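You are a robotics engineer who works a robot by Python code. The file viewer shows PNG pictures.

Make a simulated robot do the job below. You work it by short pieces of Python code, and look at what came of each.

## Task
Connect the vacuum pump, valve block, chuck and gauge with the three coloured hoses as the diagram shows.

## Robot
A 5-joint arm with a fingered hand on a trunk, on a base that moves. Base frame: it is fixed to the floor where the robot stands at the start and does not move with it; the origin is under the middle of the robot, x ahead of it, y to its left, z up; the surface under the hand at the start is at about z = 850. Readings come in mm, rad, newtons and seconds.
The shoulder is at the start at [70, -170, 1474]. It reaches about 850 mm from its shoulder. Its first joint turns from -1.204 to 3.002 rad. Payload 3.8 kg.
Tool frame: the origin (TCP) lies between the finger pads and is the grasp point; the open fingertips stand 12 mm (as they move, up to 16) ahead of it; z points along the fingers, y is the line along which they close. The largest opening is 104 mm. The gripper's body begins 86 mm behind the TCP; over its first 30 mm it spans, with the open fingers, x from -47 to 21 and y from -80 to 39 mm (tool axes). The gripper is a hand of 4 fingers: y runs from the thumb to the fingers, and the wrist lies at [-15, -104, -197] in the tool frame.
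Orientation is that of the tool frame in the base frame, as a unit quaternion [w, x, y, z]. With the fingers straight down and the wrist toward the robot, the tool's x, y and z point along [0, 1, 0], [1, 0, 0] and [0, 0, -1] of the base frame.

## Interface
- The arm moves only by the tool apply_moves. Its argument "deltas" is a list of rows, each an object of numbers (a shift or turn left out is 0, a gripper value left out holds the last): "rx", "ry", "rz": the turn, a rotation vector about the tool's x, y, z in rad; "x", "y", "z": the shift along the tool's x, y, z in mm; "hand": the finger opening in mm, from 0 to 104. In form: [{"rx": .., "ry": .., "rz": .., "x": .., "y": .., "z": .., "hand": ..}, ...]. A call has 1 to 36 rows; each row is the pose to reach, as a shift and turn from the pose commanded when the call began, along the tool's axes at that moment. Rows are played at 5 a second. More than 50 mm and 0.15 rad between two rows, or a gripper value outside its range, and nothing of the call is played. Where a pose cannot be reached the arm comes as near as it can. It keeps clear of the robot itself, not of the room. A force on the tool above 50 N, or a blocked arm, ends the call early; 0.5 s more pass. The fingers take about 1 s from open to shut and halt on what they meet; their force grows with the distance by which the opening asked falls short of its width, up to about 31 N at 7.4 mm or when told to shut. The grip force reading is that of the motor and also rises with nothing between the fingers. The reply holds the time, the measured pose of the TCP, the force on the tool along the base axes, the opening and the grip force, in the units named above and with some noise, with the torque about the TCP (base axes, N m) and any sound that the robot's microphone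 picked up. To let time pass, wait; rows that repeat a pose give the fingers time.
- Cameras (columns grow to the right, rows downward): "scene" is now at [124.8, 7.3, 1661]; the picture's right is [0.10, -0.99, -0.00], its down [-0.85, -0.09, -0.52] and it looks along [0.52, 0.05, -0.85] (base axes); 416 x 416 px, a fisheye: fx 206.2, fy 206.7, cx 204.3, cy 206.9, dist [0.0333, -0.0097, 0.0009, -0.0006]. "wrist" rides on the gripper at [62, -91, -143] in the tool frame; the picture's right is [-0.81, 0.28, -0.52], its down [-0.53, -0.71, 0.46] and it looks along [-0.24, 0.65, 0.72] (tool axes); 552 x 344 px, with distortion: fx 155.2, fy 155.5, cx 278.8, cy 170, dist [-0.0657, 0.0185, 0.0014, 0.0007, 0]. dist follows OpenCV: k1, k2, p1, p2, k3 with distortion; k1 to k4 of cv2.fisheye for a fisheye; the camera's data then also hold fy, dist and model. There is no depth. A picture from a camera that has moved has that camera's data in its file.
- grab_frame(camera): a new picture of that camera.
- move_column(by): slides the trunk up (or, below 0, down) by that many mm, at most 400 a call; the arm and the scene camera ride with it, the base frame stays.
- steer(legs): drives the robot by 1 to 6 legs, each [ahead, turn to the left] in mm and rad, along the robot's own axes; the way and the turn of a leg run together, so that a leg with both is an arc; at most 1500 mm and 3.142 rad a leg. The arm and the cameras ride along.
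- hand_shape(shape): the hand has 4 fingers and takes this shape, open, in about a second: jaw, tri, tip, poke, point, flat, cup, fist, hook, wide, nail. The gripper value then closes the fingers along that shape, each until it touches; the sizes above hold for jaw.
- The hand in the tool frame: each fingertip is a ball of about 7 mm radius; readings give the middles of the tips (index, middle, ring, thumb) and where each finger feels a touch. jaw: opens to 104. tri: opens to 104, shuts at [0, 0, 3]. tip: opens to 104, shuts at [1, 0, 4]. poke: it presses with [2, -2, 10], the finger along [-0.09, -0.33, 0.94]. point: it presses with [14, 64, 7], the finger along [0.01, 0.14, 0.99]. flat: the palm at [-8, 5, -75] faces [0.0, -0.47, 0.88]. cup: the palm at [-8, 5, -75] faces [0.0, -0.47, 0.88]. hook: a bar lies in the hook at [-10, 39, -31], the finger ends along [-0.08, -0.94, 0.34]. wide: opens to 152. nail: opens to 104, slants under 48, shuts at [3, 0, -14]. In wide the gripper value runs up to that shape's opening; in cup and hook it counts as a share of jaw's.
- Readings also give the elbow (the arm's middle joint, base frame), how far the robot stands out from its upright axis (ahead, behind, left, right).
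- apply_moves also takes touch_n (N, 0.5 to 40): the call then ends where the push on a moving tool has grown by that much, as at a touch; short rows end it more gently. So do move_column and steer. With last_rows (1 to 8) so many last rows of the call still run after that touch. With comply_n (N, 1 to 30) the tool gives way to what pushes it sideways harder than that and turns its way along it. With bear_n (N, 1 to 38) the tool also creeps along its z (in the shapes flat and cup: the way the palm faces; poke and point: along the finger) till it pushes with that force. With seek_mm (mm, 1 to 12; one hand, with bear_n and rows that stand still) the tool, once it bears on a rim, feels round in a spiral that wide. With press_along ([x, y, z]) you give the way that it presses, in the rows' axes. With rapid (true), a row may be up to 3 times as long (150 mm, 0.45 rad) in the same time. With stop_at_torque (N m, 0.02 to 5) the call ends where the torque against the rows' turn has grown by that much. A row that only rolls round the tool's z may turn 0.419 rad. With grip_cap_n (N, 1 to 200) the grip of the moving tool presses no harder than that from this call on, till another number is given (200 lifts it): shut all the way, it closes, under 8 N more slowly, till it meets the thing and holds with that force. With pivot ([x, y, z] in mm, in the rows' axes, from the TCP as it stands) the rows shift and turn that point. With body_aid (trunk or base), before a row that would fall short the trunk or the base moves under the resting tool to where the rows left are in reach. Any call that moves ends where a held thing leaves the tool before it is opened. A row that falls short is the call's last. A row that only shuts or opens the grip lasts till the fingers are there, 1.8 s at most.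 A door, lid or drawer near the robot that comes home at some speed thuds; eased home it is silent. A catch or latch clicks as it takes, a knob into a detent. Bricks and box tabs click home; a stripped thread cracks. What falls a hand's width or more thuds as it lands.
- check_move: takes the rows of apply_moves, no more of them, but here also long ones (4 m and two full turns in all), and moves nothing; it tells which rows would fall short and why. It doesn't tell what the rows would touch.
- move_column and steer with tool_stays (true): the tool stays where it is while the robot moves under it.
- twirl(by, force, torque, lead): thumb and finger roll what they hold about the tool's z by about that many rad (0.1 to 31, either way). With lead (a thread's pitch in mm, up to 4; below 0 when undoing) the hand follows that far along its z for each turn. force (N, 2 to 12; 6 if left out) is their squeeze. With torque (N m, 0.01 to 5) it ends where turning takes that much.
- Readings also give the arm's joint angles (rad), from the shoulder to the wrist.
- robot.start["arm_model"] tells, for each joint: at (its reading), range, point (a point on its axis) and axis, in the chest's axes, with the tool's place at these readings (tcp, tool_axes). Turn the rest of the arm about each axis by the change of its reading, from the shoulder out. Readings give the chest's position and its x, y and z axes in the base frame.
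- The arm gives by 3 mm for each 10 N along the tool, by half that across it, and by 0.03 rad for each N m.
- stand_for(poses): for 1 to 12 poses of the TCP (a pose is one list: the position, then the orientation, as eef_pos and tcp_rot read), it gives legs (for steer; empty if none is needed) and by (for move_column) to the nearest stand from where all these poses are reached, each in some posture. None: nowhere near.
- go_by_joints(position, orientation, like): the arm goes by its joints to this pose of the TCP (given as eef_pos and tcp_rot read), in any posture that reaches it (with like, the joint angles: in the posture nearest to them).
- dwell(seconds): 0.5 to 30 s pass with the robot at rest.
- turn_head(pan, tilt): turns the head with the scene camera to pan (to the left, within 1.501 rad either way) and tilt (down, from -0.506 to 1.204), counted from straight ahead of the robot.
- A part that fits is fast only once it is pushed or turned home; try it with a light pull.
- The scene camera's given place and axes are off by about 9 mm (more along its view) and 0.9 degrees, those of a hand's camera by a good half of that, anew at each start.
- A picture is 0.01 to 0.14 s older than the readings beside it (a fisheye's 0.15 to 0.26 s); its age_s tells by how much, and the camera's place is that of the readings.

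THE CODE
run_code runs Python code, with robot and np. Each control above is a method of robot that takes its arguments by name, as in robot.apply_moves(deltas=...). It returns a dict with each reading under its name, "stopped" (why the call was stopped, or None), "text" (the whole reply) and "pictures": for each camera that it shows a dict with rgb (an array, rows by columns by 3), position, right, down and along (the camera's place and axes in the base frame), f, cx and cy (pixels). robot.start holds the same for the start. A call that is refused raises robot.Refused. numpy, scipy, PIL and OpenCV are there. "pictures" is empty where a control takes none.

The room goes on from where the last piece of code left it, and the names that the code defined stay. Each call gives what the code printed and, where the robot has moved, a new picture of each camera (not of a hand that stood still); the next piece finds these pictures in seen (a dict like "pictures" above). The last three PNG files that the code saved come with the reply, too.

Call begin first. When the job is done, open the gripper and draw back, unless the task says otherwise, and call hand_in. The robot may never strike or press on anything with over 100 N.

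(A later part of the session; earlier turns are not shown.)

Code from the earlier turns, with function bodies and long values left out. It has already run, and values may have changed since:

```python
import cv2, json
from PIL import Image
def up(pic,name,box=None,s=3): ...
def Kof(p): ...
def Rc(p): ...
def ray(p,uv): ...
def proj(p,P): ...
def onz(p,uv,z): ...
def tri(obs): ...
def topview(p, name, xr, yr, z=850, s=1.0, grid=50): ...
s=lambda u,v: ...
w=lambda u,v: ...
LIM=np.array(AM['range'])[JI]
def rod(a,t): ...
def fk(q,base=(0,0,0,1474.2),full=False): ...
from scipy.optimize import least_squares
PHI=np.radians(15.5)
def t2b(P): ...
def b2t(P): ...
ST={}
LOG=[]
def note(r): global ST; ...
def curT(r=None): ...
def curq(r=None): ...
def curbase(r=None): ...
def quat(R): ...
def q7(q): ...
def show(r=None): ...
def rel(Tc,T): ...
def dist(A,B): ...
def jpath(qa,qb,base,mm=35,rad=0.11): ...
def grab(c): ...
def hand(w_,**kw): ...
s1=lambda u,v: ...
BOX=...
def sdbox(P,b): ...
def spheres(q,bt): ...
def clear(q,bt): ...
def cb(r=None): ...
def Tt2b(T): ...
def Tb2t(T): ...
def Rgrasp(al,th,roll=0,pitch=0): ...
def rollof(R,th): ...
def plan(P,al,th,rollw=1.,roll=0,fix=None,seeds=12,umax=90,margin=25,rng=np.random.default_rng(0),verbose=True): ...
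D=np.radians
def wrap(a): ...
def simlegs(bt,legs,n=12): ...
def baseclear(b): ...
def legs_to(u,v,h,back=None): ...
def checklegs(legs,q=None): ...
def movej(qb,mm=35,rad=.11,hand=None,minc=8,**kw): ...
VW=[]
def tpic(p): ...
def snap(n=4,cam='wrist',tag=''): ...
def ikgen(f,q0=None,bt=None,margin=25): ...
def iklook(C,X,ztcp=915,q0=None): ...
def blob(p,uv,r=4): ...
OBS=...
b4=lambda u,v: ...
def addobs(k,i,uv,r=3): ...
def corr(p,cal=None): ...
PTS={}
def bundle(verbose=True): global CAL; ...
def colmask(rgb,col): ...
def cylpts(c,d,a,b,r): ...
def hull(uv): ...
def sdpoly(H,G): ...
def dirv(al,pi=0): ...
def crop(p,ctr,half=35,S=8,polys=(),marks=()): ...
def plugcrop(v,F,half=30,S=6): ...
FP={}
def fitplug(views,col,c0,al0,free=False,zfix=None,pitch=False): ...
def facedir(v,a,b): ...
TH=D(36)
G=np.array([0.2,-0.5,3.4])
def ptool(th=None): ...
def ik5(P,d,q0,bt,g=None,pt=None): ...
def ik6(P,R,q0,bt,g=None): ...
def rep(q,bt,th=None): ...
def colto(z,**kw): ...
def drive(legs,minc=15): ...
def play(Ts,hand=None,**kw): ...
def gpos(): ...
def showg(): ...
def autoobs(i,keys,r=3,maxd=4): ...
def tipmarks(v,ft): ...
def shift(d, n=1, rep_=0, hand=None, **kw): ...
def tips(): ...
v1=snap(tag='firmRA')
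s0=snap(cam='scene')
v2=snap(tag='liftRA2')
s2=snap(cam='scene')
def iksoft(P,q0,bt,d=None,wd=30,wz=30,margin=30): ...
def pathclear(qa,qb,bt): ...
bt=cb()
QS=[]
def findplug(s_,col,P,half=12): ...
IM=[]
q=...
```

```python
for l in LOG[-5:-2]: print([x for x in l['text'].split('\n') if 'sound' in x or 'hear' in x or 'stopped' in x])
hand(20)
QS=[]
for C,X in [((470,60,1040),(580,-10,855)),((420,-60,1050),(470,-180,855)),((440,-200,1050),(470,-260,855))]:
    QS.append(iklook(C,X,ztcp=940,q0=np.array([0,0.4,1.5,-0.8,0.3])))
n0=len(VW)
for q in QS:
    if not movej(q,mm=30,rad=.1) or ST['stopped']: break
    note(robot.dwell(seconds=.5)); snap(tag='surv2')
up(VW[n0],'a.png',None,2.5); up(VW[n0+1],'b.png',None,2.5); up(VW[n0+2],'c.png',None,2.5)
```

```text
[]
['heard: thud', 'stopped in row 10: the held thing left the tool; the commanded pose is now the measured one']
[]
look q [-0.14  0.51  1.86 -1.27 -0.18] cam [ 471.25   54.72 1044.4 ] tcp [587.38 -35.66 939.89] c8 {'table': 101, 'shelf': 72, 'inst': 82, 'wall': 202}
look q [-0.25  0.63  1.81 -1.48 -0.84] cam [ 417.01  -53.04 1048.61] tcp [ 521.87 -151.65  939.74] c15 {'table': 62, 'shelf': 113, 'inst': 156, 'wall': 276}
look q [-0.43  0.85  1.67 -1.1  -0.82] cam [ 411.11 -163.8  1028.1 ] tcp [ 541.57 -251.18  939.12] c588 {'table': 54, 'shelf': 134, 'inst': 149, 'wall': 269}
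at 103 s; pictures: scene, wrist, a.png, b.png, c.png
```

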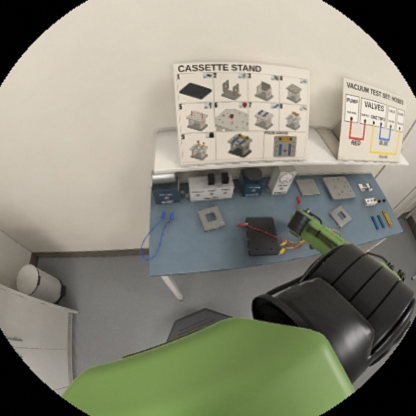

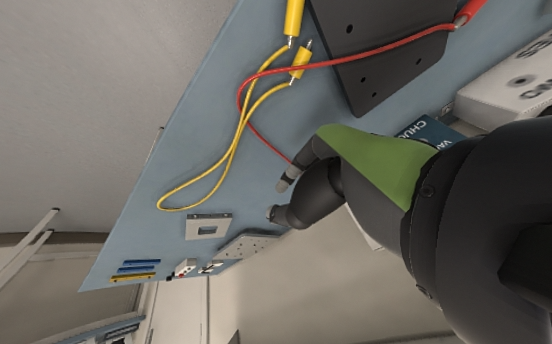

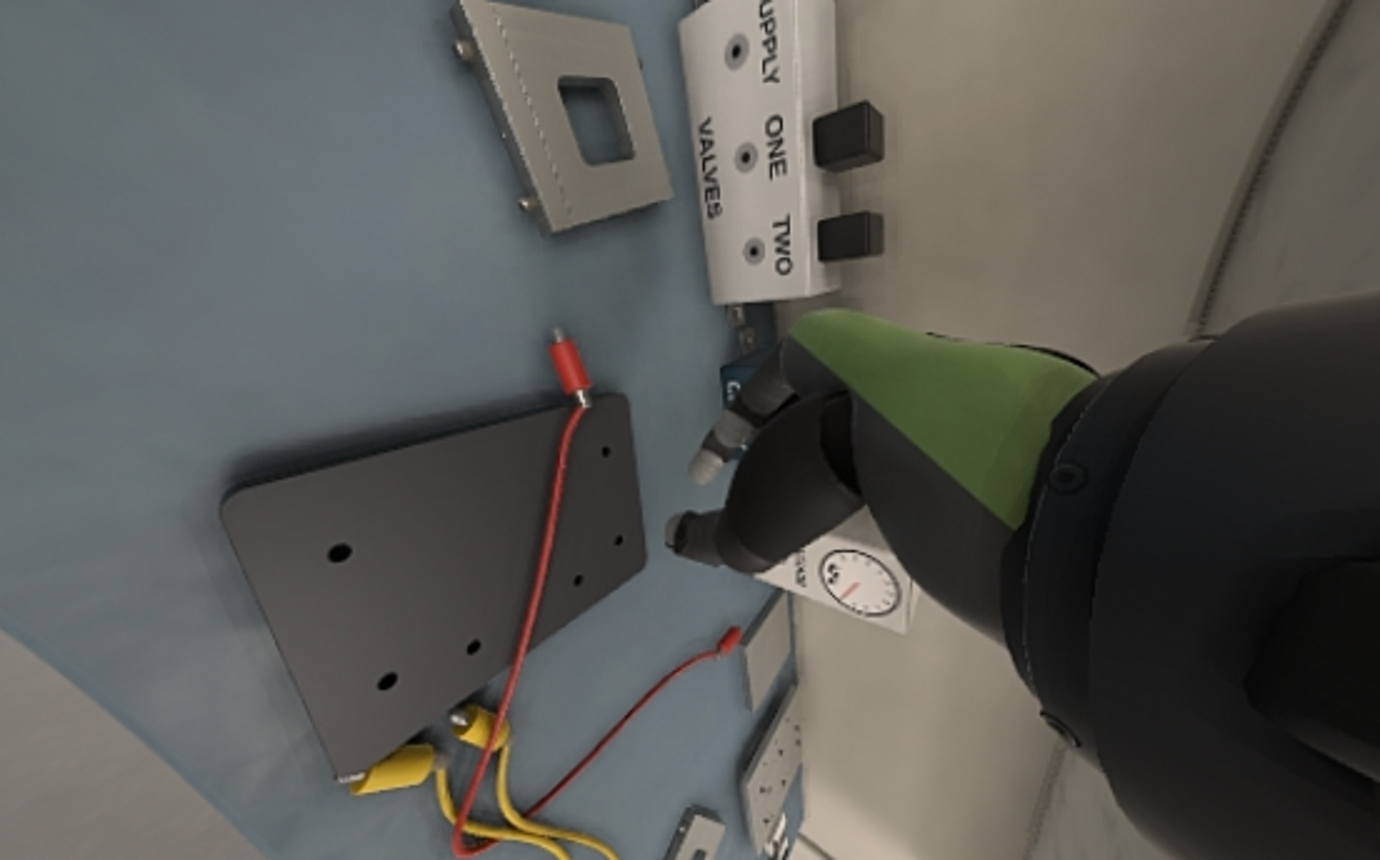

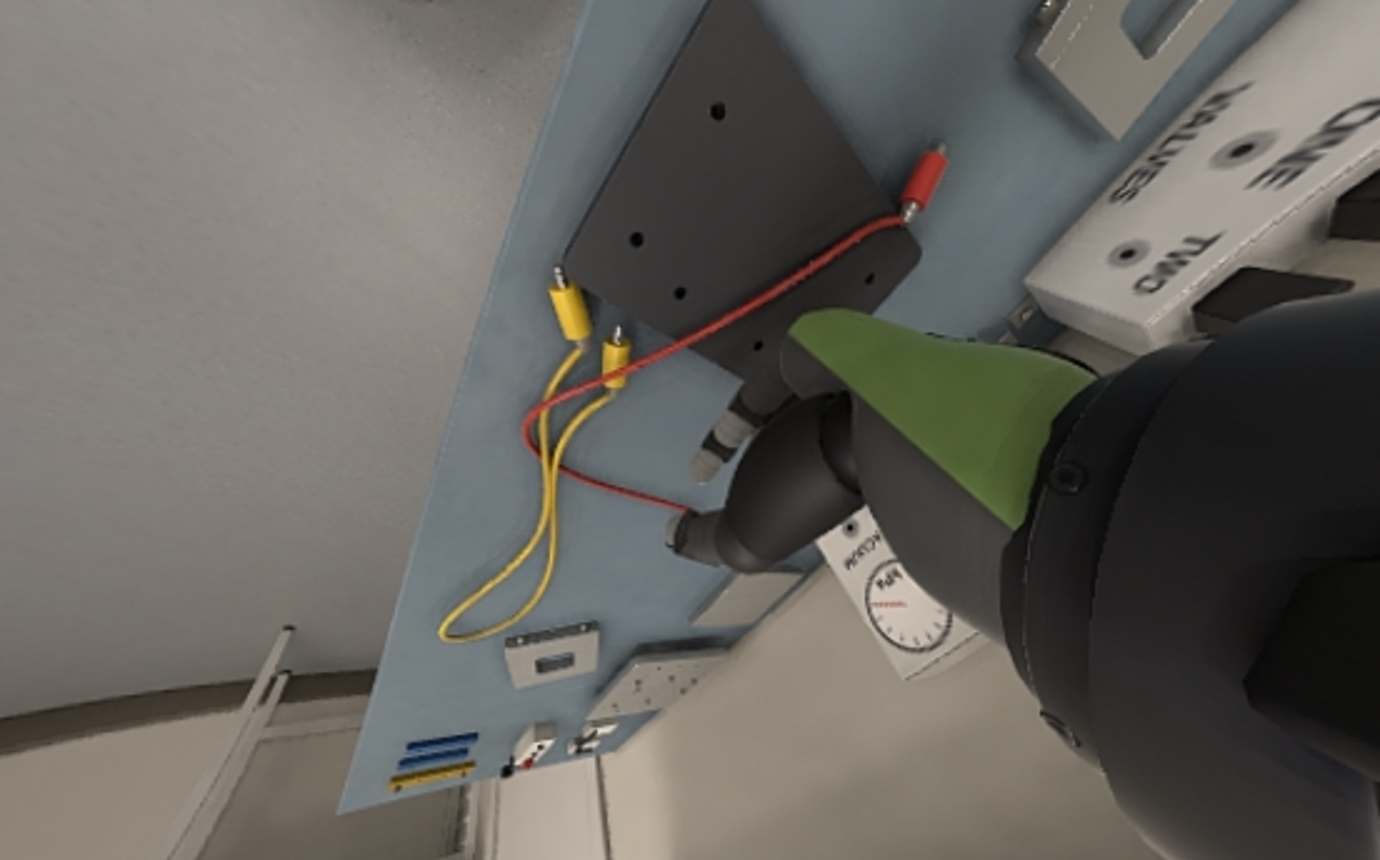

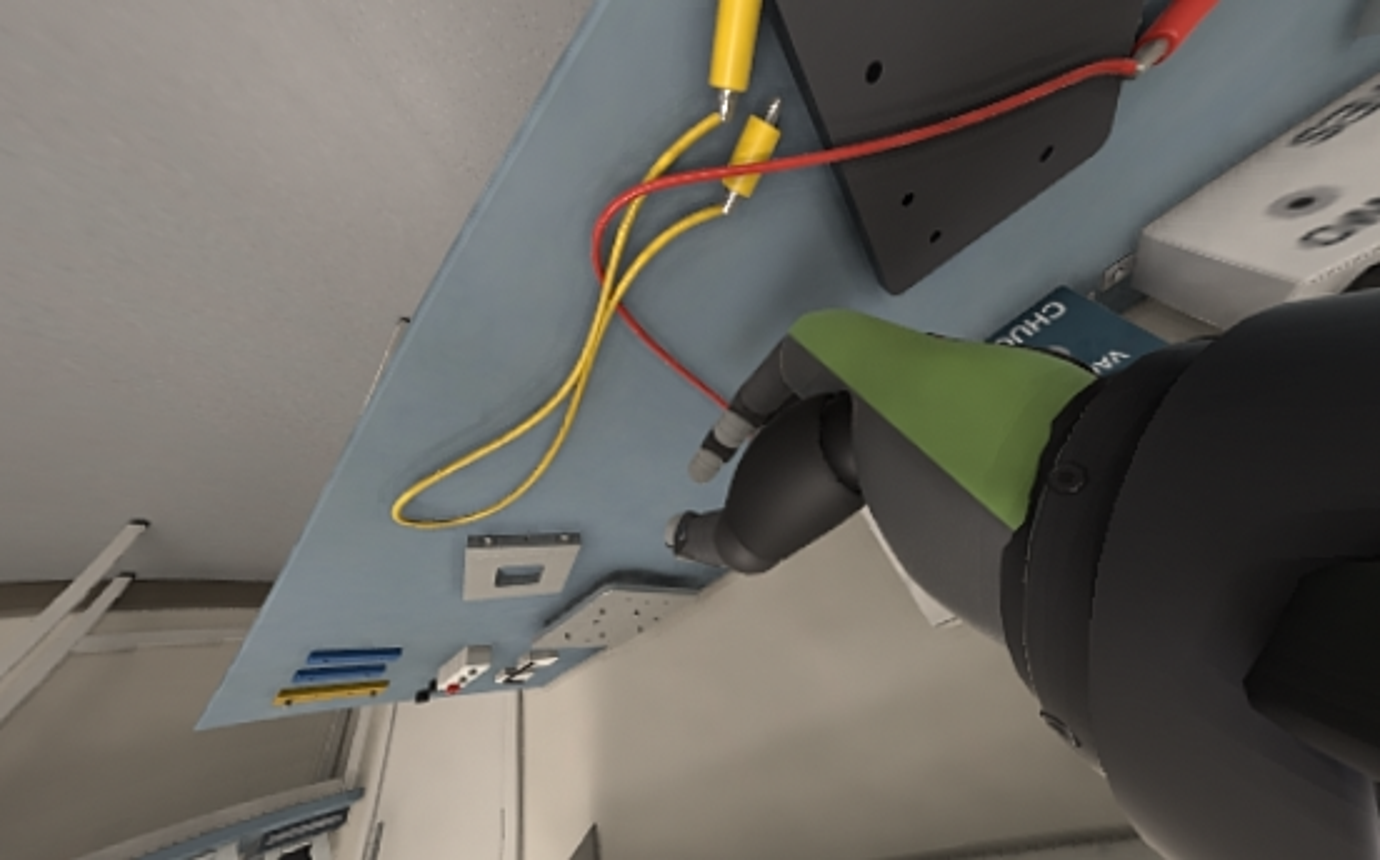

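```python
autoobs(n0,['two','one','sup','h1','h2','h3']); autoobs(n0+1,['two','one','gauge','h2','h3']); autoobs(n0+2,['two','h2','h3']); bundle()
ZP=860.
for n,col,obs,al in [('redA','red',[(n0,w(571,366)),(n0+1,w(925,180))],90),('yelB','yellow',[(n0,w(395,768)),(n0+1,w(571,311)),(n0+2,w(735,40))],120),('yelA','yellow',[(n0+1,w(616,362)),(n0+2,w(751,157))],110)]:
    X,e=tri([(corr(VW[i]),uv) for i,uv in obs]); F=fitplug([VW[i] for i,_ in obs],col,X,D(al),pitch=(n=='redA')); FP[n]=F
    print(n,X,F,np.degrees([F['al'],F['pitch']]))
note(robot.hand_shape(shape='nail')); A=[]
for o in [48,30,20,10,0]:
    hand(o); print(o,ST['gripper_width'],ST['fingertips']); v=snap(n=2); VW.pop(); A.append(crop(corr(v),(295,195),45,4,marks=tipmarks(v,[ST['fingertips'][0],ST['fingertips'][3]])))
Image.fromarray(np.hstack(A)).save('a.png'); hand(30)
_=topview(corr(VW[n0+1]),'b.png',(380,760),(-560,120),856,2,50)
```

```text
obs two 19 [-1.03  0.28]
  obs one 19 [-1.06  0.4 ]
  obs sup 19 [-0.83  0.52]
  obs h1 19 [-0.62  0.39]
  obs h2 19 [-0.23 -0.46]
  obs h3 19 [-0.25 -0.96]
  obs two 20 [-2.28 -1.31]
  obs one 20 [-2.32 -1.66]
  obs gauge 20 [-1.42  0.1 ]
  obs h3 20 [-3.2  -0.16]
  obs two 21 [-0.02 -3.41]
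  obs h2 21 [-2.61 -2.08]
  obs h3 21 [-2.43 -2.25]
CAL [-1.18  2.37  1.06  0.29  1.31 -0.21] sd [0.32 0.39 0.5  0.14 0.06 0.1 ] rms 0.526615175939972
gauge [ 739.94 -196.57  894.79] [(0, [0.2, 0.4]), (1, [-0.1, -0.4]), (2, [-0.6, 0.6]), (3, [0.1, -0.3]), (6, [-0.5, -0.2]), (7, [0.7, -0.0]), (20, [0.7, -0.1])]
chuck [737.1  -59.01 894.81] [(0, [0.4, 0.2]), (3, [-0.3, -0.8]), (4, [-0.1, 0.6]), (6, [-0.1, -0.6]), (7, [0.3, -0.1])]
two [731.23  70.45 896.07] [(0, [0.2, 0.4]), (5, [1.1, -0.6]), (4, [-1.2, 0.0]), (19, [-0.1, 0.0]), (20, [0.8, -0.3]), (21, [-0.3, 0.6])]
one [732.58 130.75 895.04] [(0, [0.1, 0.2]), (5, [0.5, -0.8]), (4, [-0.3, 0.7]), (19, [0.0, -0.3]), (20, [0.2, 0.3])]
sup [733.7  191.57 893.46] [(0, [0.4, 0.5]), (5, [0.0, -0.6]), (19, [-0.0, -0.3])]
h1 [596.46 -31.85 864.76] [(0, [-0.0, 0.4]), (4, [0.0, 0.3]), (5, [0.4, -1.5]), (19, [-0.2, -0.4])]
h2 [591.42 -92.3  863.99] [(0, [0.3, 0.4]), (4, [-0.5, 0.2]), (5, [0.2, -1.5]), (19, [-0.5, 0.2]), (21, [0.1, 0.7])]
h3 [555.91 -96.41 867.64] [(0, [-0.2, 0.0]), (4, [-0.0, -0.0]), (19, [-0.5, 1.0]), (20, [1.5, -0.7]), (21, [-0.2, 0.8])]
redA [587.9   20.14 861.41] {'c': array([589.19,  19.94, 858.07]), 'al': 1.7932926722824434, 'L': 24.998796006085406, 'r': 6.9990648641045095, 'pitch': -0.007133131749379409, 'rms': 0.157} [102.75  -0.41]
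yelB [ 455.61 -126.94  857.75] {'c': array([ 456.26, -127.49,  857.08]), 'al': 2.2658713361994685, 'L': 24.991771617657147, 'r': 6.979263898263349, 'pitch': 4.447692731041609e-06, 'rms': 0.235} [129.82   0.  ]
yelA [ 487.66 -143.98  858.72] {'c': array([ 486.61, -144.47,  860.22]), 'al': 1.8957113456404195, 'L': 25.00033624757577, 'r': 7.001363743375243, 'pitch': -2.5580644881791175e-06, 'rms': 0.208} [108.62  -0.  ]
48 49.3 [[0.9, 31.4, -13.4], [-7.5, -3.2, -47.0], [-25.0, -7.2, -54.7], [0.6, -30.8, -13.8]]
30 30.9 [[1.9, 21.7, -14.7], [-8.9, -3.9, -47.0], [-24.5, -7.6, -55.1], [1.2, -23.1, -16.0]]
20 19.6 [[2.2, 14.4, -14.9], [-9.0, -4.0, -48.5], [-24.9, -6.9, -56.5], [2.5, -17.1, -16.4]]
10 10.4 [[4.3, 12.7, -13.5], [-9.2, -4.3, -47.4], [-25.4, -7.0, -54.9], [2.8, -14.2, -14.9]]
0 0.1 [[3.5, 4.7, -13.0], [-9.2, -4.3, -47.4], [-25.4, -7.0, -54.9], [2.7, -6.7, -14.2]]
at 112 s; pictures: scene, wrist, a.png, b.png
```

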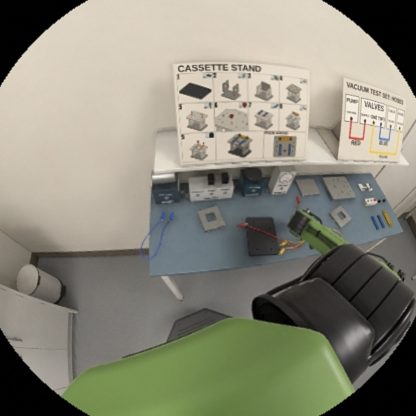

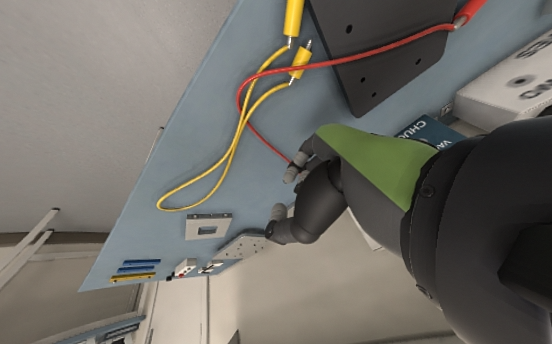

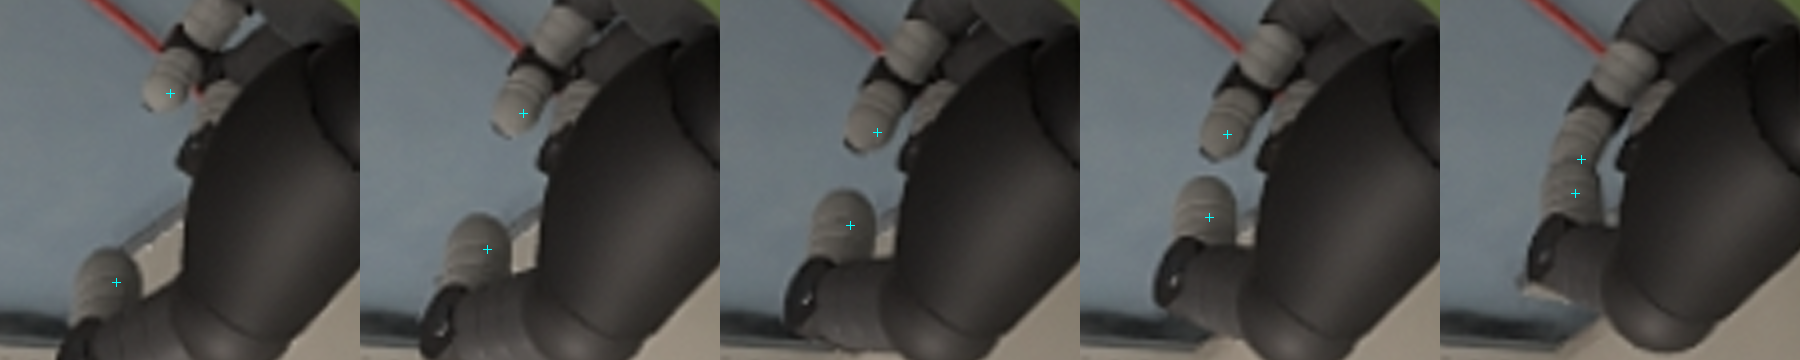

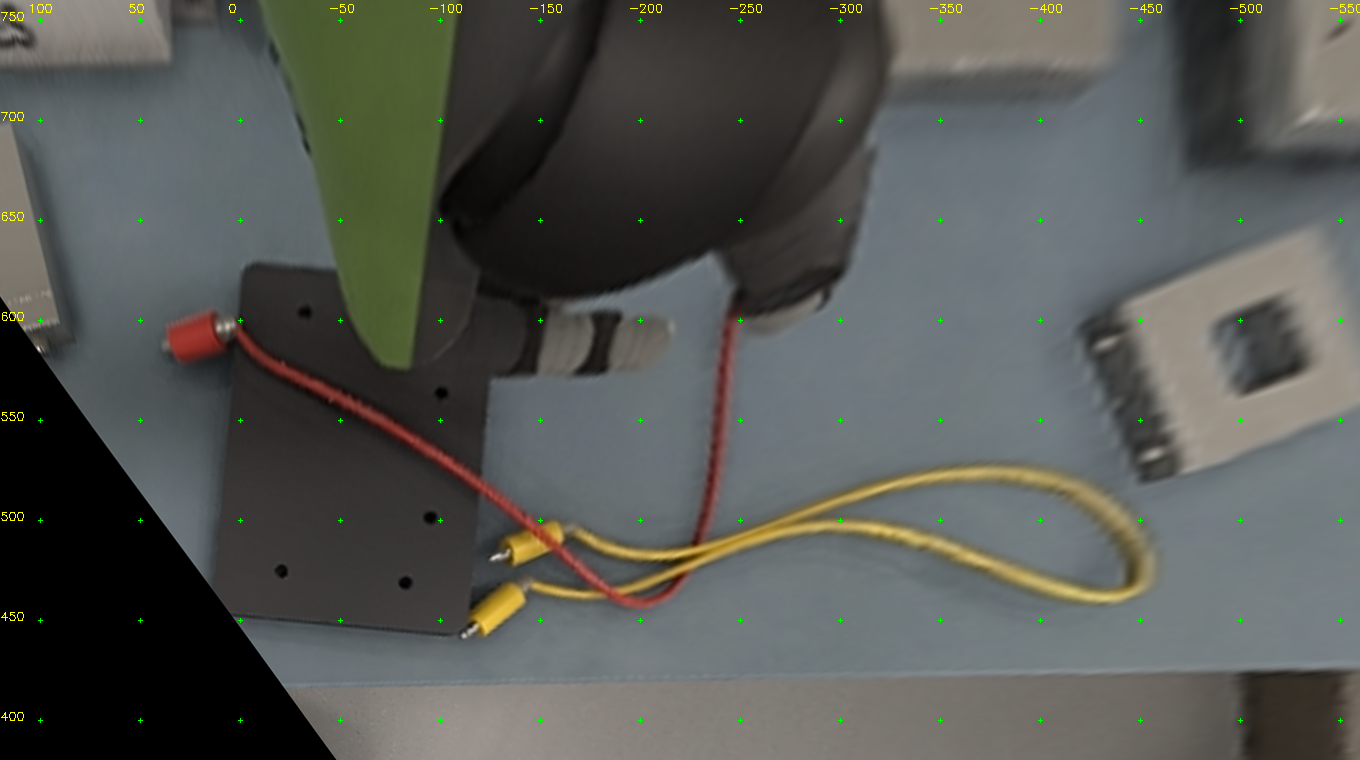

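```python
up(VW[5],'a.png',(0,0,552,230),2.8); up(VW[0],'b.png',(200,0,552,180),4); up(VW[n0],'c.png',(250,0,552,344),3)
```

```text
at 112 s; pictures: a.png, b.png, c.png
```

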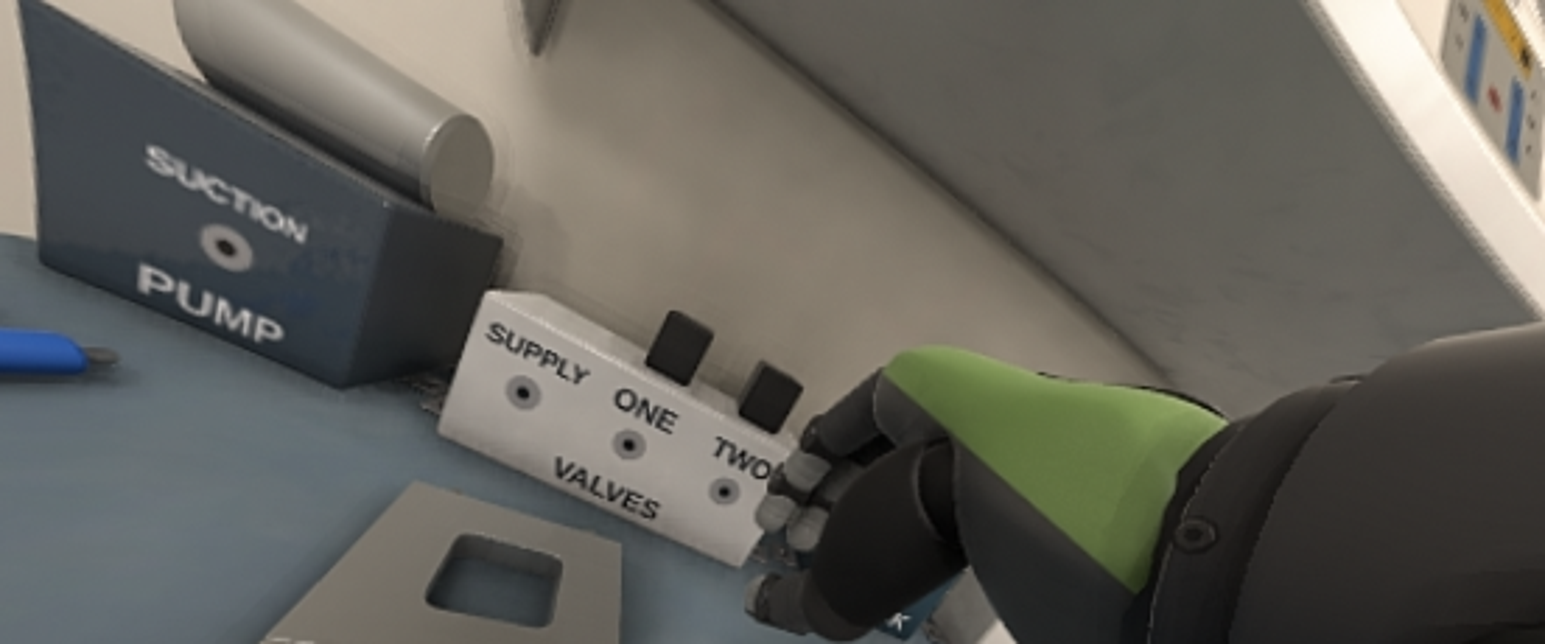

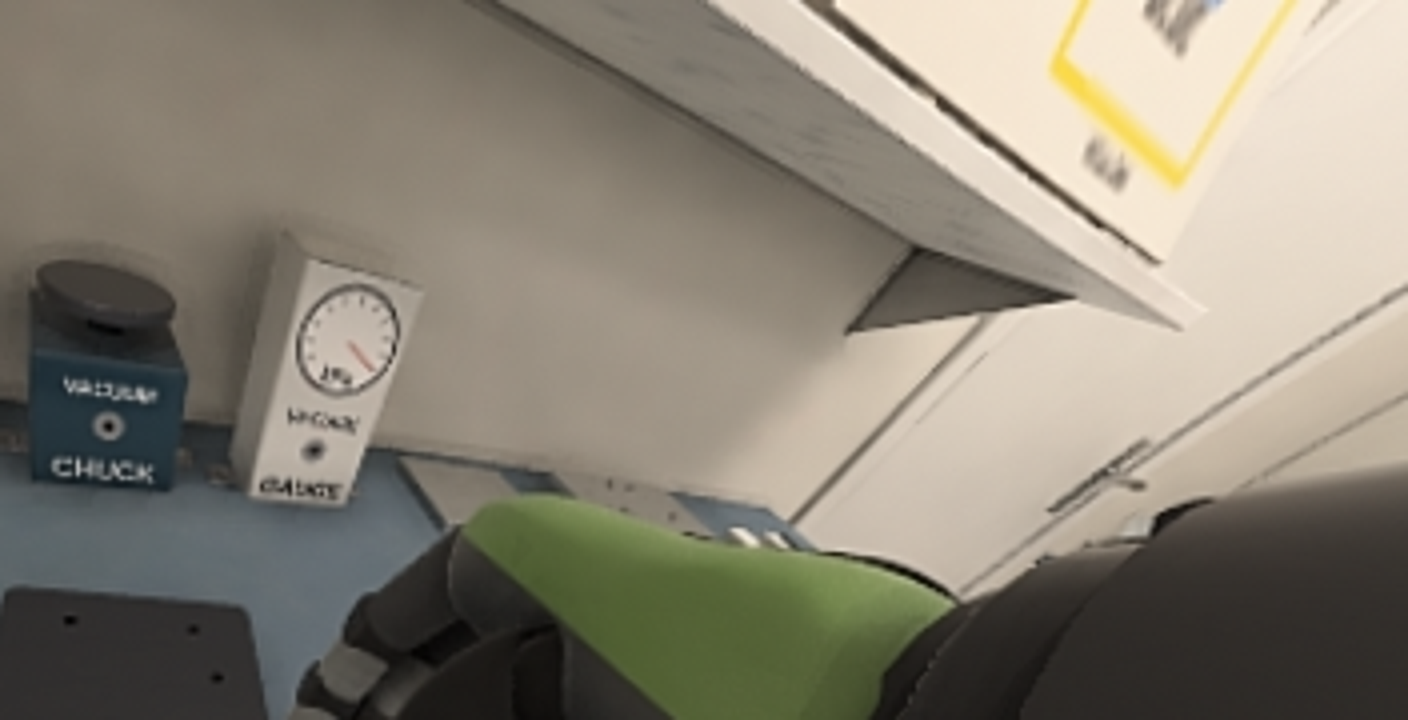

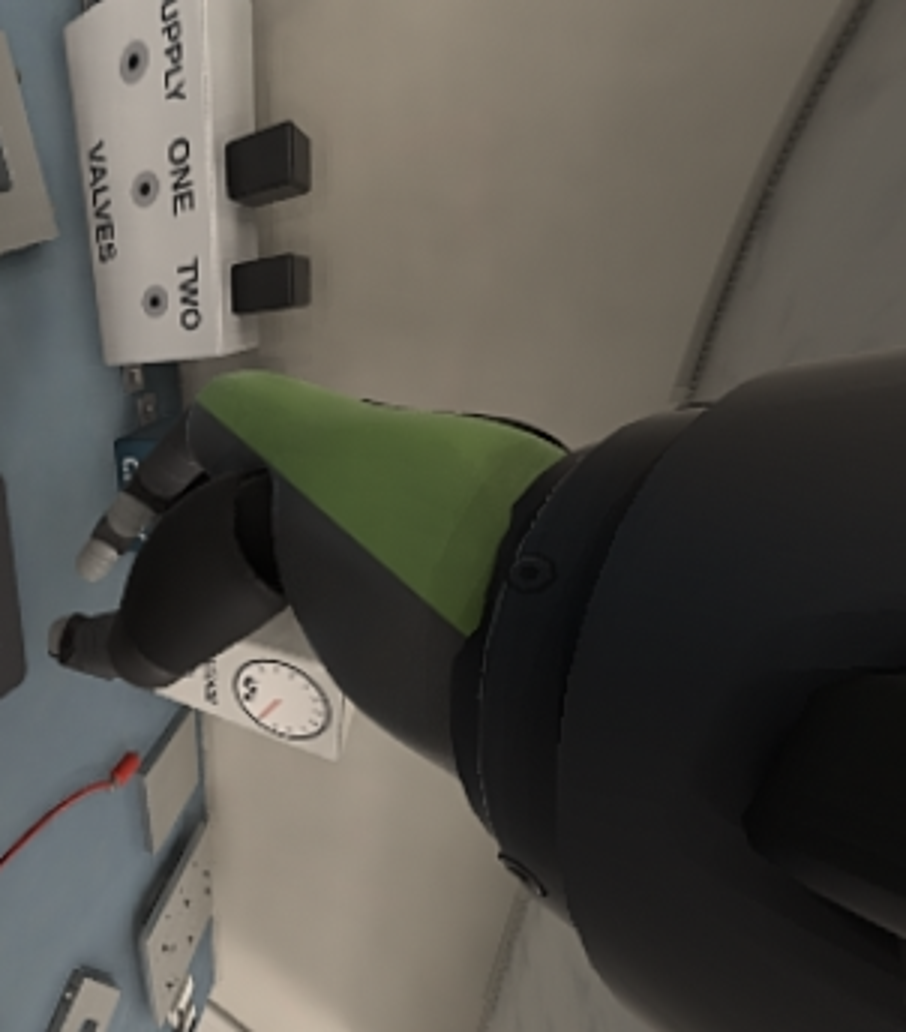

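```python
a5=lambda u,v:(u/2.8-.32,v/2.8-.32); b0=lambda u,v:(200+u/4-.375,v/4-.375); c0=lambda u,v:(250+u/3-.33,v/3-.33)
NU=dirv(D(2.1)); NV=dirv(D(92.1))
def lineuz(obs):
    A=[];b=[]
    for i,uv in obs:
        p_=corr(VW[i]); d=ray(p_,uv); o=p_['position']; d2=np.array([d@NU,d[2]]); d2/=np.linalg.norm(d2); n=np.array([-d2[1],d2[0]]); A.append(n); b.append(n@[o@NU,o[2]])
    x=np.linalg.lstsq(np.array(A),np.array(b),rcond=None)[0]; return x,np.array(A)@x-b
print('front lower edge',lineuz([(5,a5(1400,160)),(5,a5(1500,290)),(0,b0(800,67)),(0,b0(1050,240)),(3,w(1075,200)),(4,w(1190,190))]))
print('back lower edge',lineuz([(5,a5(900,150)),(0,b0(700,122)),(3,w(770,160)),(4,w(830,155)),(n0,c0(770,150))]))
def onu(i,uv,u0):
    p_=corr(VW[i]); d=ray(p_,uv); o=p_['position']; return o+d*(u0-o@NU)/(d@NU)
UF=PTS['one']@NU; print('face',UF,[ (k,round(PTS[k]@NU,1)) for k in ['gauge','chuck','two','one','sup']])
print('gauge top',onu(3,w(568,165),UF),onu(3,w(686,260),UF))
print('valve top',onu(5,a5(487,293),UF),'pump port',onu(5,a5(226,246),UF),'pump top',onu(5,a5(388,205),UF),'pump foot',onu(5,a5(340,388),UF),onz(corr(VW[5]),a5(340,388),852))
print('lever',tri([(corr(VW[5]),a5(672,311)),(corr(VW[n0]),c0(290,122))]))
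print('motor top',onu(5,a5(462,114),UF+45),'bracket tip',onu(5,a5(535,55),845))
print('chuck disc',tri([(corr(VW[4]),w(610,285)),(corr(VW[0]),b0(106,292))]))
```

```text
front lower edge (array([ 644.58, 1149.67]), array([ 3.17,  2.2 ,  0.99, -1.52, -1.95, -2.99]))
back lower edge (array([ 849.25, 1143.24]), array([ 0.88, -1.46,  2.36, -4.25,  2.44]))
face 736.8825758301607 [('gauge', np.float64(732.2)), ('chuck', np.float64(734.4)), ('two', np.float64(733.3)), ('one', np.float64(736.9)), ('sup', np.float64(740.2))]
gauge top [ 743.2  -158.81 1007.29] [ 746.03 -236.03 1008.88]
valve top [729.24 221.83 931.84] pump port [725.54 322.95 895.37] pump top [727.44 271.14 946.38] pump foot [727.48 269.99 853.2 ] [729.64 271.46 852.  ]
lever (array([752.74, 143.89, 967.3 ]), [array([-0.1, -0.3]), array([-0.2,  0.3])])
motor top [772.07 281.86 999.15] bracket tip [ 834.81  293.39 1055.23]
chuck disc (array([774.51, -54.95, 958.82]), [array([-0.1, -0. ]), array([ 0.1, -0. ])])
at 112 s; pictures: none, as the robot has not moved
```

```python
dphi=D(2.1); Rz=rod([0,0,1],-dphi)
for v in VW:
    for k in ['position','right','down','along']: v[k]=Rz@v[k]
    v['T'][:3]=Rz@v['T'][:3]; v['base'][:2]=(Rz@np.r_[v['base'][:2],0])[:2]; v['base'][2]-=dphi
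for k in PTS: PTS[k]=Rz@PTS[k]
for k in FP: FP[k]['c']=Rz@FP[k]['c']; FP[k]['al']-=dphi
PHI+=dphi; RT=rod([0,0,1],PHI)
addobs('pump',5,a5(226,246)); OBS['pump']; PUMP=OBS.pop('pump')
BOX={'table':([414,-990,800],[850,390,852]),'shelf':([643,-920,1145],[900,320,1500]),'wall':([845,-3000,0],[2000,3000,3000]),
 'inst':([733,-130,852],[850,360,932]),'gauge':([733,-265,852],[800,-184,1010]),'lever':([750,30,900],[790,120,970]),'disc':([738,-122,900],[815,-44,962]),
 'pump':([733,242,852],[850,355,948]),'motor':([745,250,900],[805,345,1002]),'brk':([735,258,1095],[850,275,1147])}
def baseclear(b):
    u,v=b[:2]
    return dict(leg=np.hypot(u-443,v-345)-345,cab=1200-v-335,edge=414-u-275)
def plan(P,al,th,rollw=1.,roll=0,fix=None,seeds=5,umax=90,margin=25,vmax=850,verbose=True,q0=None,pitch=0):
    rng=np.random.default_rng(1); P=np.array(P,float); pt=ptool(th); Rd=Rgrasp(al,th,roll,pitch); fix=fix or {}
    def res(x):
        q=x[:5]; bt=np.array([x[5]*500,x[6]*500,x[7],x[8]*500]); T,S=spheres(q,bt)
        r=[(T[:3,:3]@G+T[:3,3]-P),(T[:3,:3]@pt-Rd@pt)*300,(T[:3,1]-Rd[:,1])*rollw*100]
        for k,b in BOX.items():
            d=sdbox(S[:,:3],b)-S[:,3]; m=np.full(len(d),float(margin))
            if k!='shelf': m[6:10]=-10; m[4:6]=-5
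            r.append(np.maximum(m-d,0)*.5)
        um=umax+max(0,bt[1]-500)*.6
        r.append([max(bt[0]-um,0),max(bt[1]-vmax,0),max(bt[3]-1400,0),max(1150-bt[3],0)])
        r.append(np.maximum(LIM[:,0]+[.2,.3,.4,.3,.4]-q,0)*50); r.append(np.maximum(q-LIM[:,1]+[.2,.3,.3,.3,.4],0)*50)
        r.append([(q[2]-1.4)*2,q[3]*1,(bt[2]-.2)*2])
        r.append([(bt[k]-v)*(300 if k==2 else 1) for k,v in fix.items()])
        return np.concatenate(r)
    out=[]
    for i in range(seeds):
        q=np.array([rng.uniform(-.5,.6),rng.uniform(0.3,1.5),rng.uniform(1,1.8),rng.uniform(-1,.3),rng.uniform(.5,2.3)]) if (q0 is None or i) else np.array(q0)
        x=np.r_[q,fix.get(0,0)/500,fix.get(1,P[1]+350)/500,fix.get(2,rng.uniform(-.2,.6)),fix.get(3,1300)/500]
        o=least_squares(res,x,max_nfev=40); x=o.x; bt=np.array([x[5]*500,x[6]*500,x[7],x[8]*500])
        if not any(np.abs(x[:5]-a[1]).max()<.15 for a in out): out.append((o.cost,x[:5],bt))
    out.sort(key=lambda a:a[0])
    if verbose:
        for c,q,bt in out[:2]:
            if c>100+out[0][0]: break
            T=fk(q,bt); print('  c%.1f'%c,'q',q,'base %.0f %.0f %.0f z%.0f'%(bt[0],bt[1],np.degrees(bt[2]),bt[3]),'al,pit,roll',rollof(T[:3,:3],th),{k:round(v) for k,v in clear(q,bt).items() if v<60})
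    return out
def rep(q,bt,th=None):
    T=fk(q,bt); print('  q',q,'z %.0f'%bt[3],'G',T[:3,:3]@G+T[:3,3],'al,pit,roll',rollof(T[:3,:3],TH if th is None else th),{k:round(v) for k,v in clear(q,bt).items() if v<60})
G=np.array([0.3,0,3.2]); TH=D(12)
bt=cb(); print(bt,PTS,FP['redA'])
print('redA'); o=plan(FP['redA']['c'],FP['redA']['al'],TH,roll=D(-4),fix={0:bt[0],1:bt[1],2:bt[2]},seeds=3)
for th in [12,20]:
  for n in ['gauge','sup']:
    print(n,th); plan(PTS[n]-[16,0,0],0,D(th),rollw=.1,seeds=2)
  print('blue',th); plan((680,290,859),D(-17),D(th),roll=D(-4),seeds=3)
```

```text
[  73.51  201.3     0.31 1425.2 ] {'gauge': array([ 732.24, -223.55,  894.79]), 'chuck': array([734.44, -85.98, 894.81]), 'two': array([733.32,  43.61, 896.07]), 'one': array([736.88, 103.82, 895.04]), 'sup': array([740.22, 164.56, 893.46]), 'h1': array([594.89, -53.69, 864.76]), 'h2': array([ 587.64, -113.91,  863.99]), 'h3': array([ 552.  , -116.72,  867.64])} {'c': array([589.53,  -1.67, 858.07]), 'al': np.float64(1.7566407579905625), 'L': 24.998796006085406, 'r': 6.9990648641045095, 'pitch': -0.007133131749379409, 'rms': 0.157}
redA
  c1.0 q [-0.82  1.78  2.07 -0.42  2.  ] base 74 201 18 z1223 al,pit,roll [100.65   0.    -3.99] {'table': 19}
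gauge 12
  c2.2 q [ 0.28  0.85  1.1  -1.36  1.71] base 90 285 19 z1310 al,pit,roll [ 0.    0.01 -8.35] {'table': 53, 'shelf': 25, 'inst': 33, 'gauge': 6, 'disc': 38}
  c2.5 q [ 0.58  0.91  0.85 -1.24  1.41] base 90 391 13 z1228 al,pit,roll [ 0.    0.   -8.36] {'table': 53, 'shelf': 25, 'inst': 33, 'gauge': 6, 'disc': 38}
sup 12
  c25.1 q [ 0.24  0.76  1.2  -1.23  1.56] base 224 768 2 z1337 al,pit,roll [ 0.06  0.22 -6.22] {'table': 54, 'shelf': 21, 'inst': 3, 'lever': 20, 'pump': 14, 'motor': 13, 'brk': 24}
blue 12
  c16.8 q [-0.14  0.75  1.32 -1.34  2.1 ] base 283 850 8 z1400 al,pit,roll [-16.91   0.09  -5.53] {'table': 19, 'inst': 30, 'pump': 30, 'motor': 16}
  c17.1 q [ 0.14  0.78  1.17 -1.44  1.94] base 182 850 10 z1338 al,pit,roll [-16.91   0.09  -5.53] {'table': 19, 'inst': 30, 'pump': 30, 'motor': 16}
gauge 20
  c1.1 q [ 0.22  0.78  1.14 -1.22  1.85] base 90 261 17 z1349 al,pit,roll [ 0.    0.   -3.63] {'table': 54, 'shelf': 25, 'inst': 43, 'gauge': 14, 'disc': 47}
  c1.3 q [ 0.54  0.77  0.89 -1.11  1.52] base 89 364 8 z1281 al,pit,roll [ 0.    0.   -3.64] {'table': 54, 'shelf': 25, 'inst': 43, 'gauge': 14, 'disc': 47}
sup 20
  c1.6 q [ 0.04  0.74  1.22 -1.05  1.84] base 222 719 6 z1400 al,pit,roll [ 0.01  0.04 -3.01] {'table': 53, 'shelf': 24, 'inst': 6, 'lever': 25, 'pump': 22, 'motor': 23, 'brk': 24}
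  c1.8 q [ 0.38  0.71  1.14 -1.17  1.57] base 158 743 3 z1312 al,pit,roll [ 0.02  0.04 -3.  ] {'table': 54, 'shelf': 24, 'inst': 6, 'lever': 25, 'pump': 22, 'motor': 23, 'brk': 24}
blue 20
  c0.8 q [-0.24  0.79  1.35 -1.22  2.29] base 275 850 9 z1400 al,pit,roll [-17.   0.  -4.] {'table': 19, 'inst': 39, 'pump': 39, 'motor': 25}
  c0.9 q [ 0.05  0.79  1.21 -1.31  2.1 ] base 179 850 11 z1349 al,pit,roll [-17.    -0.    -3.99] {'table': 19, 'inst': 39, 'pump': 39, 'motor': 25}
at 112 s; pictures: none, as the robot has not moved
```

```python
def minclear(q,bt): return min(clear(q,bt).values())
def segclear(qa,za,qb,zb,bt):
    n=int(max(np.abs(qb-qa).max()/.08,abs(zb-za)/20))+2
    return min(minclear(qa+(qb-qa)*a,np.r_[bt[:3],za+(zb-za)*a]) for a in np.linspace(0,1,n))
def okstop():
    if ST['stopped']: raise RuntimeError('stopped: '+ST['stopped'])
def goto(qb,zb,minc=20,mm=30,rad=.1,dry=False):
    bt=cb(); qa=curq(); za=bt[3]; best=None; qb=np.array(qb,float)
    lim=min(minc,minclear(qa,bt)-1,minclear(qb,np.r_[bt[:3],zb])-1)
    for n in [1,2,3,5]:
        for armfirst in ([True,False] if zb<za else [False,True]):
            seq=[(qa,za)]
            for k in range(1,n+1):
                qk=qa+(qb-qa)*k/n; zk=za+(zb-za)*k/n
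                seq+= [(qk,seq[-1][1]),(qk,zk)] if armfirst else [(seq[-1][0],zk),(qk,zk)]
            c=min(segclear(*seq[i],*seq[i+1],bt) for i in range(len(seq)-1))
            if best is None or c>best[0]: best=(c,seq)
            if c>=lim: break
        if best[0]>=lim: break
    if best[0]<lim: raise RuntimeError('no clear way %.0f'%best[0])
    print('goto: clearance %.0f, %d steps'%(best[0],len(best[1])-1))
    if dry: return
    seq=best[1]
    for (q1,z1),(q2,z2) in zip(seq[:-1],seq[1:]):
        if np.abs(q2-q1).max()>1e-4:
            if movej(q2,mm=mm,rad=rad,minc=-50) is None: raise RuntimeError('short')
        elif abs(z2-cb()[3])>1.5: note(robot.move_column(by=float(z2-cb()[3])))
        okstop()
def solvepick(c,al,q0,z0,roll=-4,back=0.,pitch=0):
    bt=cb(); bt[3]=z0; qg,zg,e=ik6(np.array(c)-back*dirv(al),Rgrasp(al,TH,D(roll),pitch),np.array(q0),bt); bt[3]=zg; rep(qg,bt); assert e<.5
    return qg,zg
F=FP['redA']; qg,zg=solvepick(np.r_[F['c'][:2],860],F['al'],o[0][1],o[0][2][3])
note(robot.hand_shape(shape='tri')); hand(30)
goto(qg,zg+45); note(robot.dwell(seconds=.5)); showg(); print(ST['fingertips'])
v=snap(tag='hoverRA')
Image.fromarray(plugcrop(v,F,50,8)).save('a.png')
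```

```text
q [-0.82  1.78  2.07 -0.42  2.  ] z 1225 G [589.53  -1.67 860.  ] al,pit,roll [100.65  -0.    -4.  ] {'table': 21}
goto: clearance 23, 4 steps
t 123.8 stop: None | tcp(t) [589.63  -1.56 907.6 ] F(t) [-0.2   0.38 -0.4 ] M [ 0.01 -0.   -0.02] w 28.5 gf 0.0 | q [-0.81  1.78  2.08 -0.43  2.  ] base(t) [ 74.78 201.  ] hd 17.9 z 1268.8
   G [589.68  -0.58 904.54] al,pit,roll [100.36  -0.08  -4.24]
[[8.7, 21.9, 4.1], [-8.3, 22.2, 3.8], [-24.8, -6.3, -55.7], [-0.5, -22.8, 2.8]]
at 124 s; pictures: scene, wrist, a.png
```

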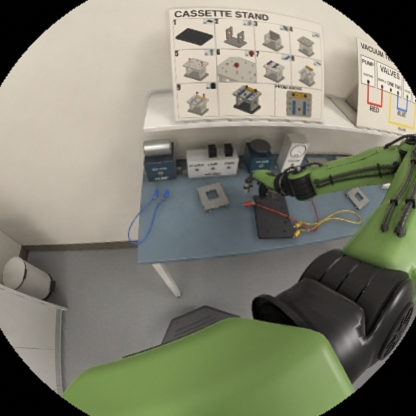

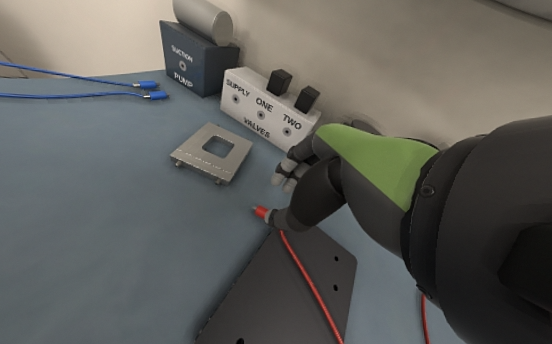

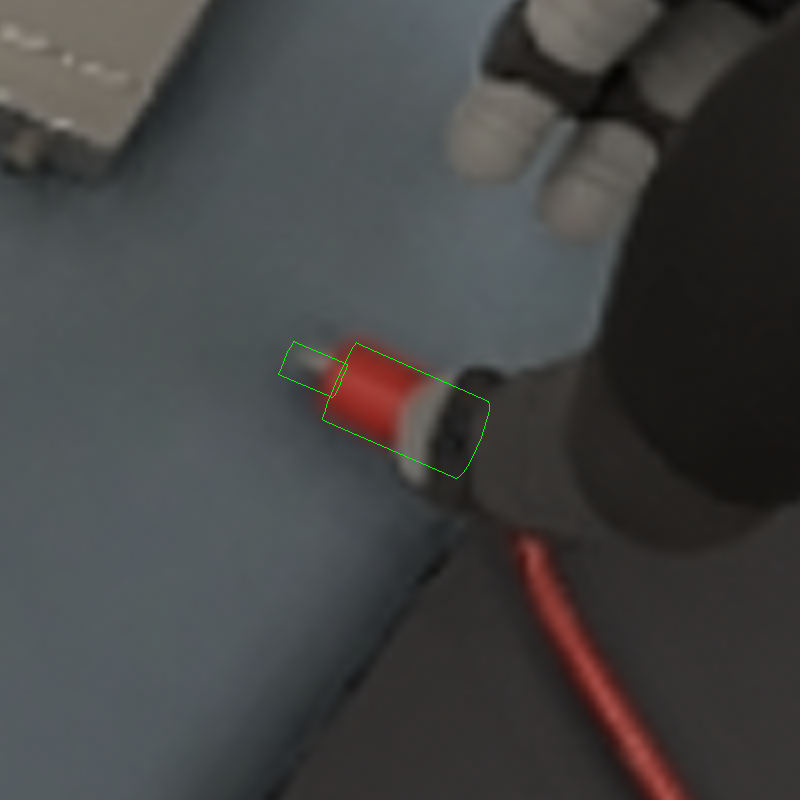

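```python
autoobs(len(VW)-1,['sup','one','two'])
note(robot.move_column(by=-33.)); okstop(); showg()
note(robot.move_column(by=-18.,touch_n=2.5)); showg(); print(ST['fingertips'],ST.get('touch'))
v=snap(tag='downRA')
Image.fromarray(np.hstack([plugcrop(v,F,40,8),crop(corr(v),(285,200),40,8)])).save('a.png')
```

```text
obs sup 22 [-0.64 -0.43]
  obs one 22 [-0.57 -0.39]
  obs two 22 [-0.37 -0.65]
t 124.9 stop: None | tcp(t) [589.79  -1.71 875.  ] F(t) [ 0.32 -0.31 -0.3 ] M [-0.03  0.01 -0.02] w 28.5 gf 0.1 | q [-0.81  1.78  2.08 -0.43  2.  ] base(t) [ 74.19 202.13] hd 17.9 z 1235.5
   G [589.84  -0.74 871.94] al,pit,roll [100.36  -0.08  -4.24]
t 126.4 stop: the force on the tool changed by as much as was asked; the commanded pose is now the measured one | tcp(t) [590.34  -2.62 864.2 ] F(t) [-0.07  0.13  0.8 ] M [ 0.03  0.05 -0.02] w 30.1 gf 0.0 | q [-0.81  1.79  2.08 -0.43  2.02] base(t) [ 74.65 200.93] hd 17.9 z 1224.9
   G [590.38  -1.65 861.14] al,pit,roll [100.39  -0.1   -3.98]
[[8.7, 21.9, 4.1], [-8.3, 22.2, 3.8], [-24.8, -6.3, -55.7], [-0.2, -23.6, 3.5]] [None, None, None, [-5.8, -25.9, 12.7]]
at 126 s; pictures: scene, wrist, a.png
```

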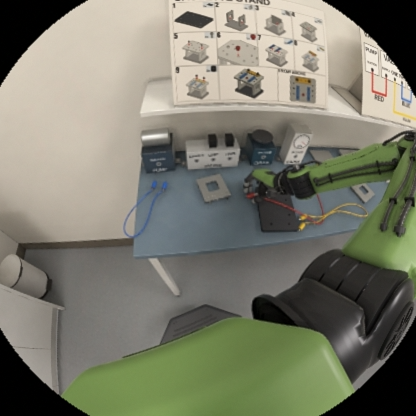

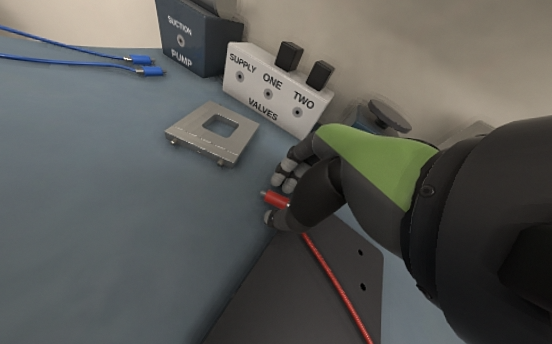

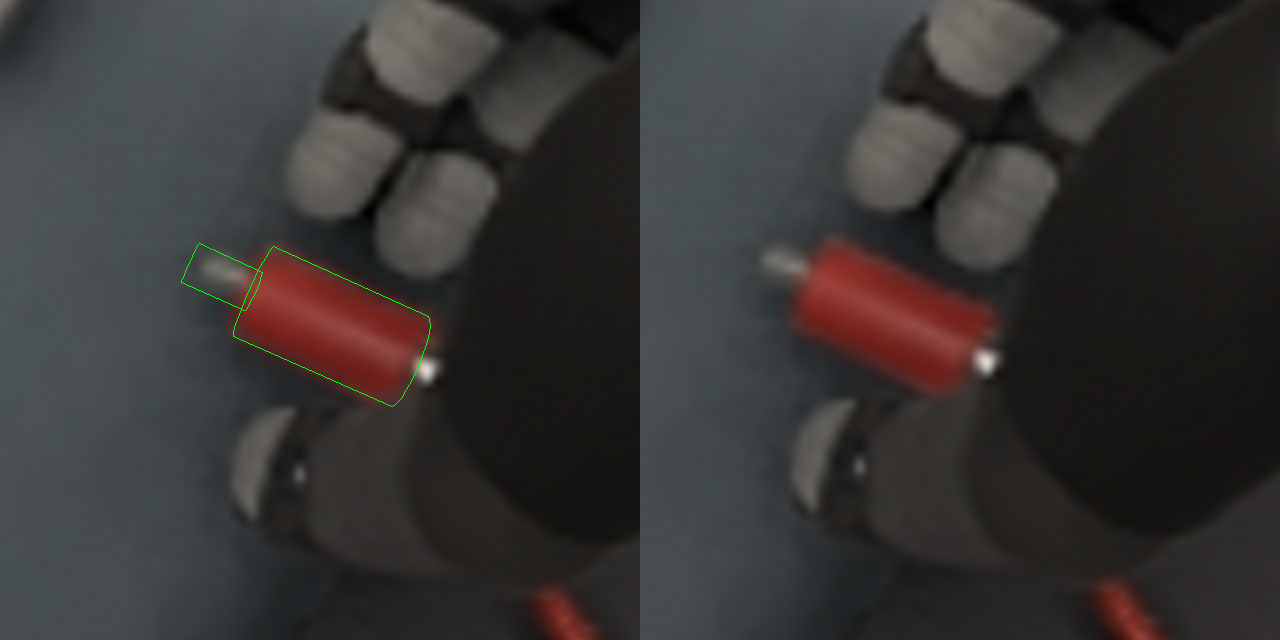

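```python
note(robot.move_column(by=22.)); okstop()
TH=D(3)
qg,zg=solvepick(np.r_[F['c'][:2]+[0,-.5],859],F['al'],qg,zg,roll=3)
goto(qg,zg+22,mm=10,rad=.04); showg()
note(robot.move_column(by=-14.)); okstop(); showg()
note(robot.move_column(by=-14.,touch_n=2.5)); showg(); print(ST['fingertips'],ST.get('touch'))
shift([0,0,-1.5],2,3); showg(); print(ST['fingertips'],ST.get('touch'))
v=snap(tag='downRA')
Image.fromarray(np.hstack([plugcrop(v,F,40,8),crop(corr(v),(285,200),40,8)])).save('a.png')
```

```text
  q [-0.99  2.14  2.07 -0.53  2.28] z 1241 G [589.53  -2.17 859.  ] al,pit,roll [100.65   0.     3.  ] {'table': 23}
goto: clearance 45, 2 steps
t 130.1 stop: None | tcp(t) [588.42  -1.39 882.2 ] F(t) [-0.89  0.49 -0.1 ] M [0.01 0.02 0.  ] w 29.6 gf 0.0 | q [-0.99  2.13  2.08 -0.55  2.27] base(t) [ 73.53 200.03] hd 17.9 z 1261.2
   G [588.18  -0.96 879.02] al,pit,roll [100.41  -0.03   2.85]
t 131.1 stop: None | tcp(t) [589.07  -0.33 869.2 ] F(t) [-0.13  0.57  0.6 ] M [0.   0.01 0.02] w 29.6 gf 0.1 | q [-0.99  2.13  2.08 -0.55  2.27] base(t) [ 74.24 200.64] hd 17.9 z 1248.8
   G [588.83   0.1  866.02] al,pit,roll [100.41  -0.03   2.85]
t 132.3 stop: the force on the tool changed by as much as was asked; the commanded pose is now the measured one | tcp(t) [588.8   -1.19 863.  ] F(t) [0.43 0.7  0.1 ] M [-0.02 -0.07  0.01] w 29.7 gf 0.1 | q [-0.99  2.13  2.08 -0.55  2.27] base(t) [ 73.96 200.73] hd 17.9 z 1242.1
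   G [588.56  -0.76 859.82] al,pit,roll [100.41  -0.03   2.85]
[[8.7, 21.9, 4.1], [-8.3, 22.2, 3.8], [-24.8, -6.3, -55.7], [-0.2, -23.6, 3.5]] [None, [-12.8, 19.8, 11.7], None, None]
t 133.4 stop: None | tcp(t) [588.74  -1.07 862.7 ] F(t) [1.03 0.62 1.8 ] M [-0.03 -0.05  0.  ] w 29.6 gf 0.1 | q [-1.    2.14  2.08 -0.55  2.28] base(t) [ 73.73 201.01] hd 17.9 z 1242.1
   G [588.5   -0.65 859.52] al,pit,roll [100.42  -0.19   2.89]
[[8.7, 21.9, 4.1], [-8.3, 22.2, 3.8], [-24.8, -6.3, -55.7], [-0.2, -23.6, 3.5]] [None, [-12.3, 19.7, 12.2], None, None]
at 133 s; pictures: scene, wrist, a.png
```

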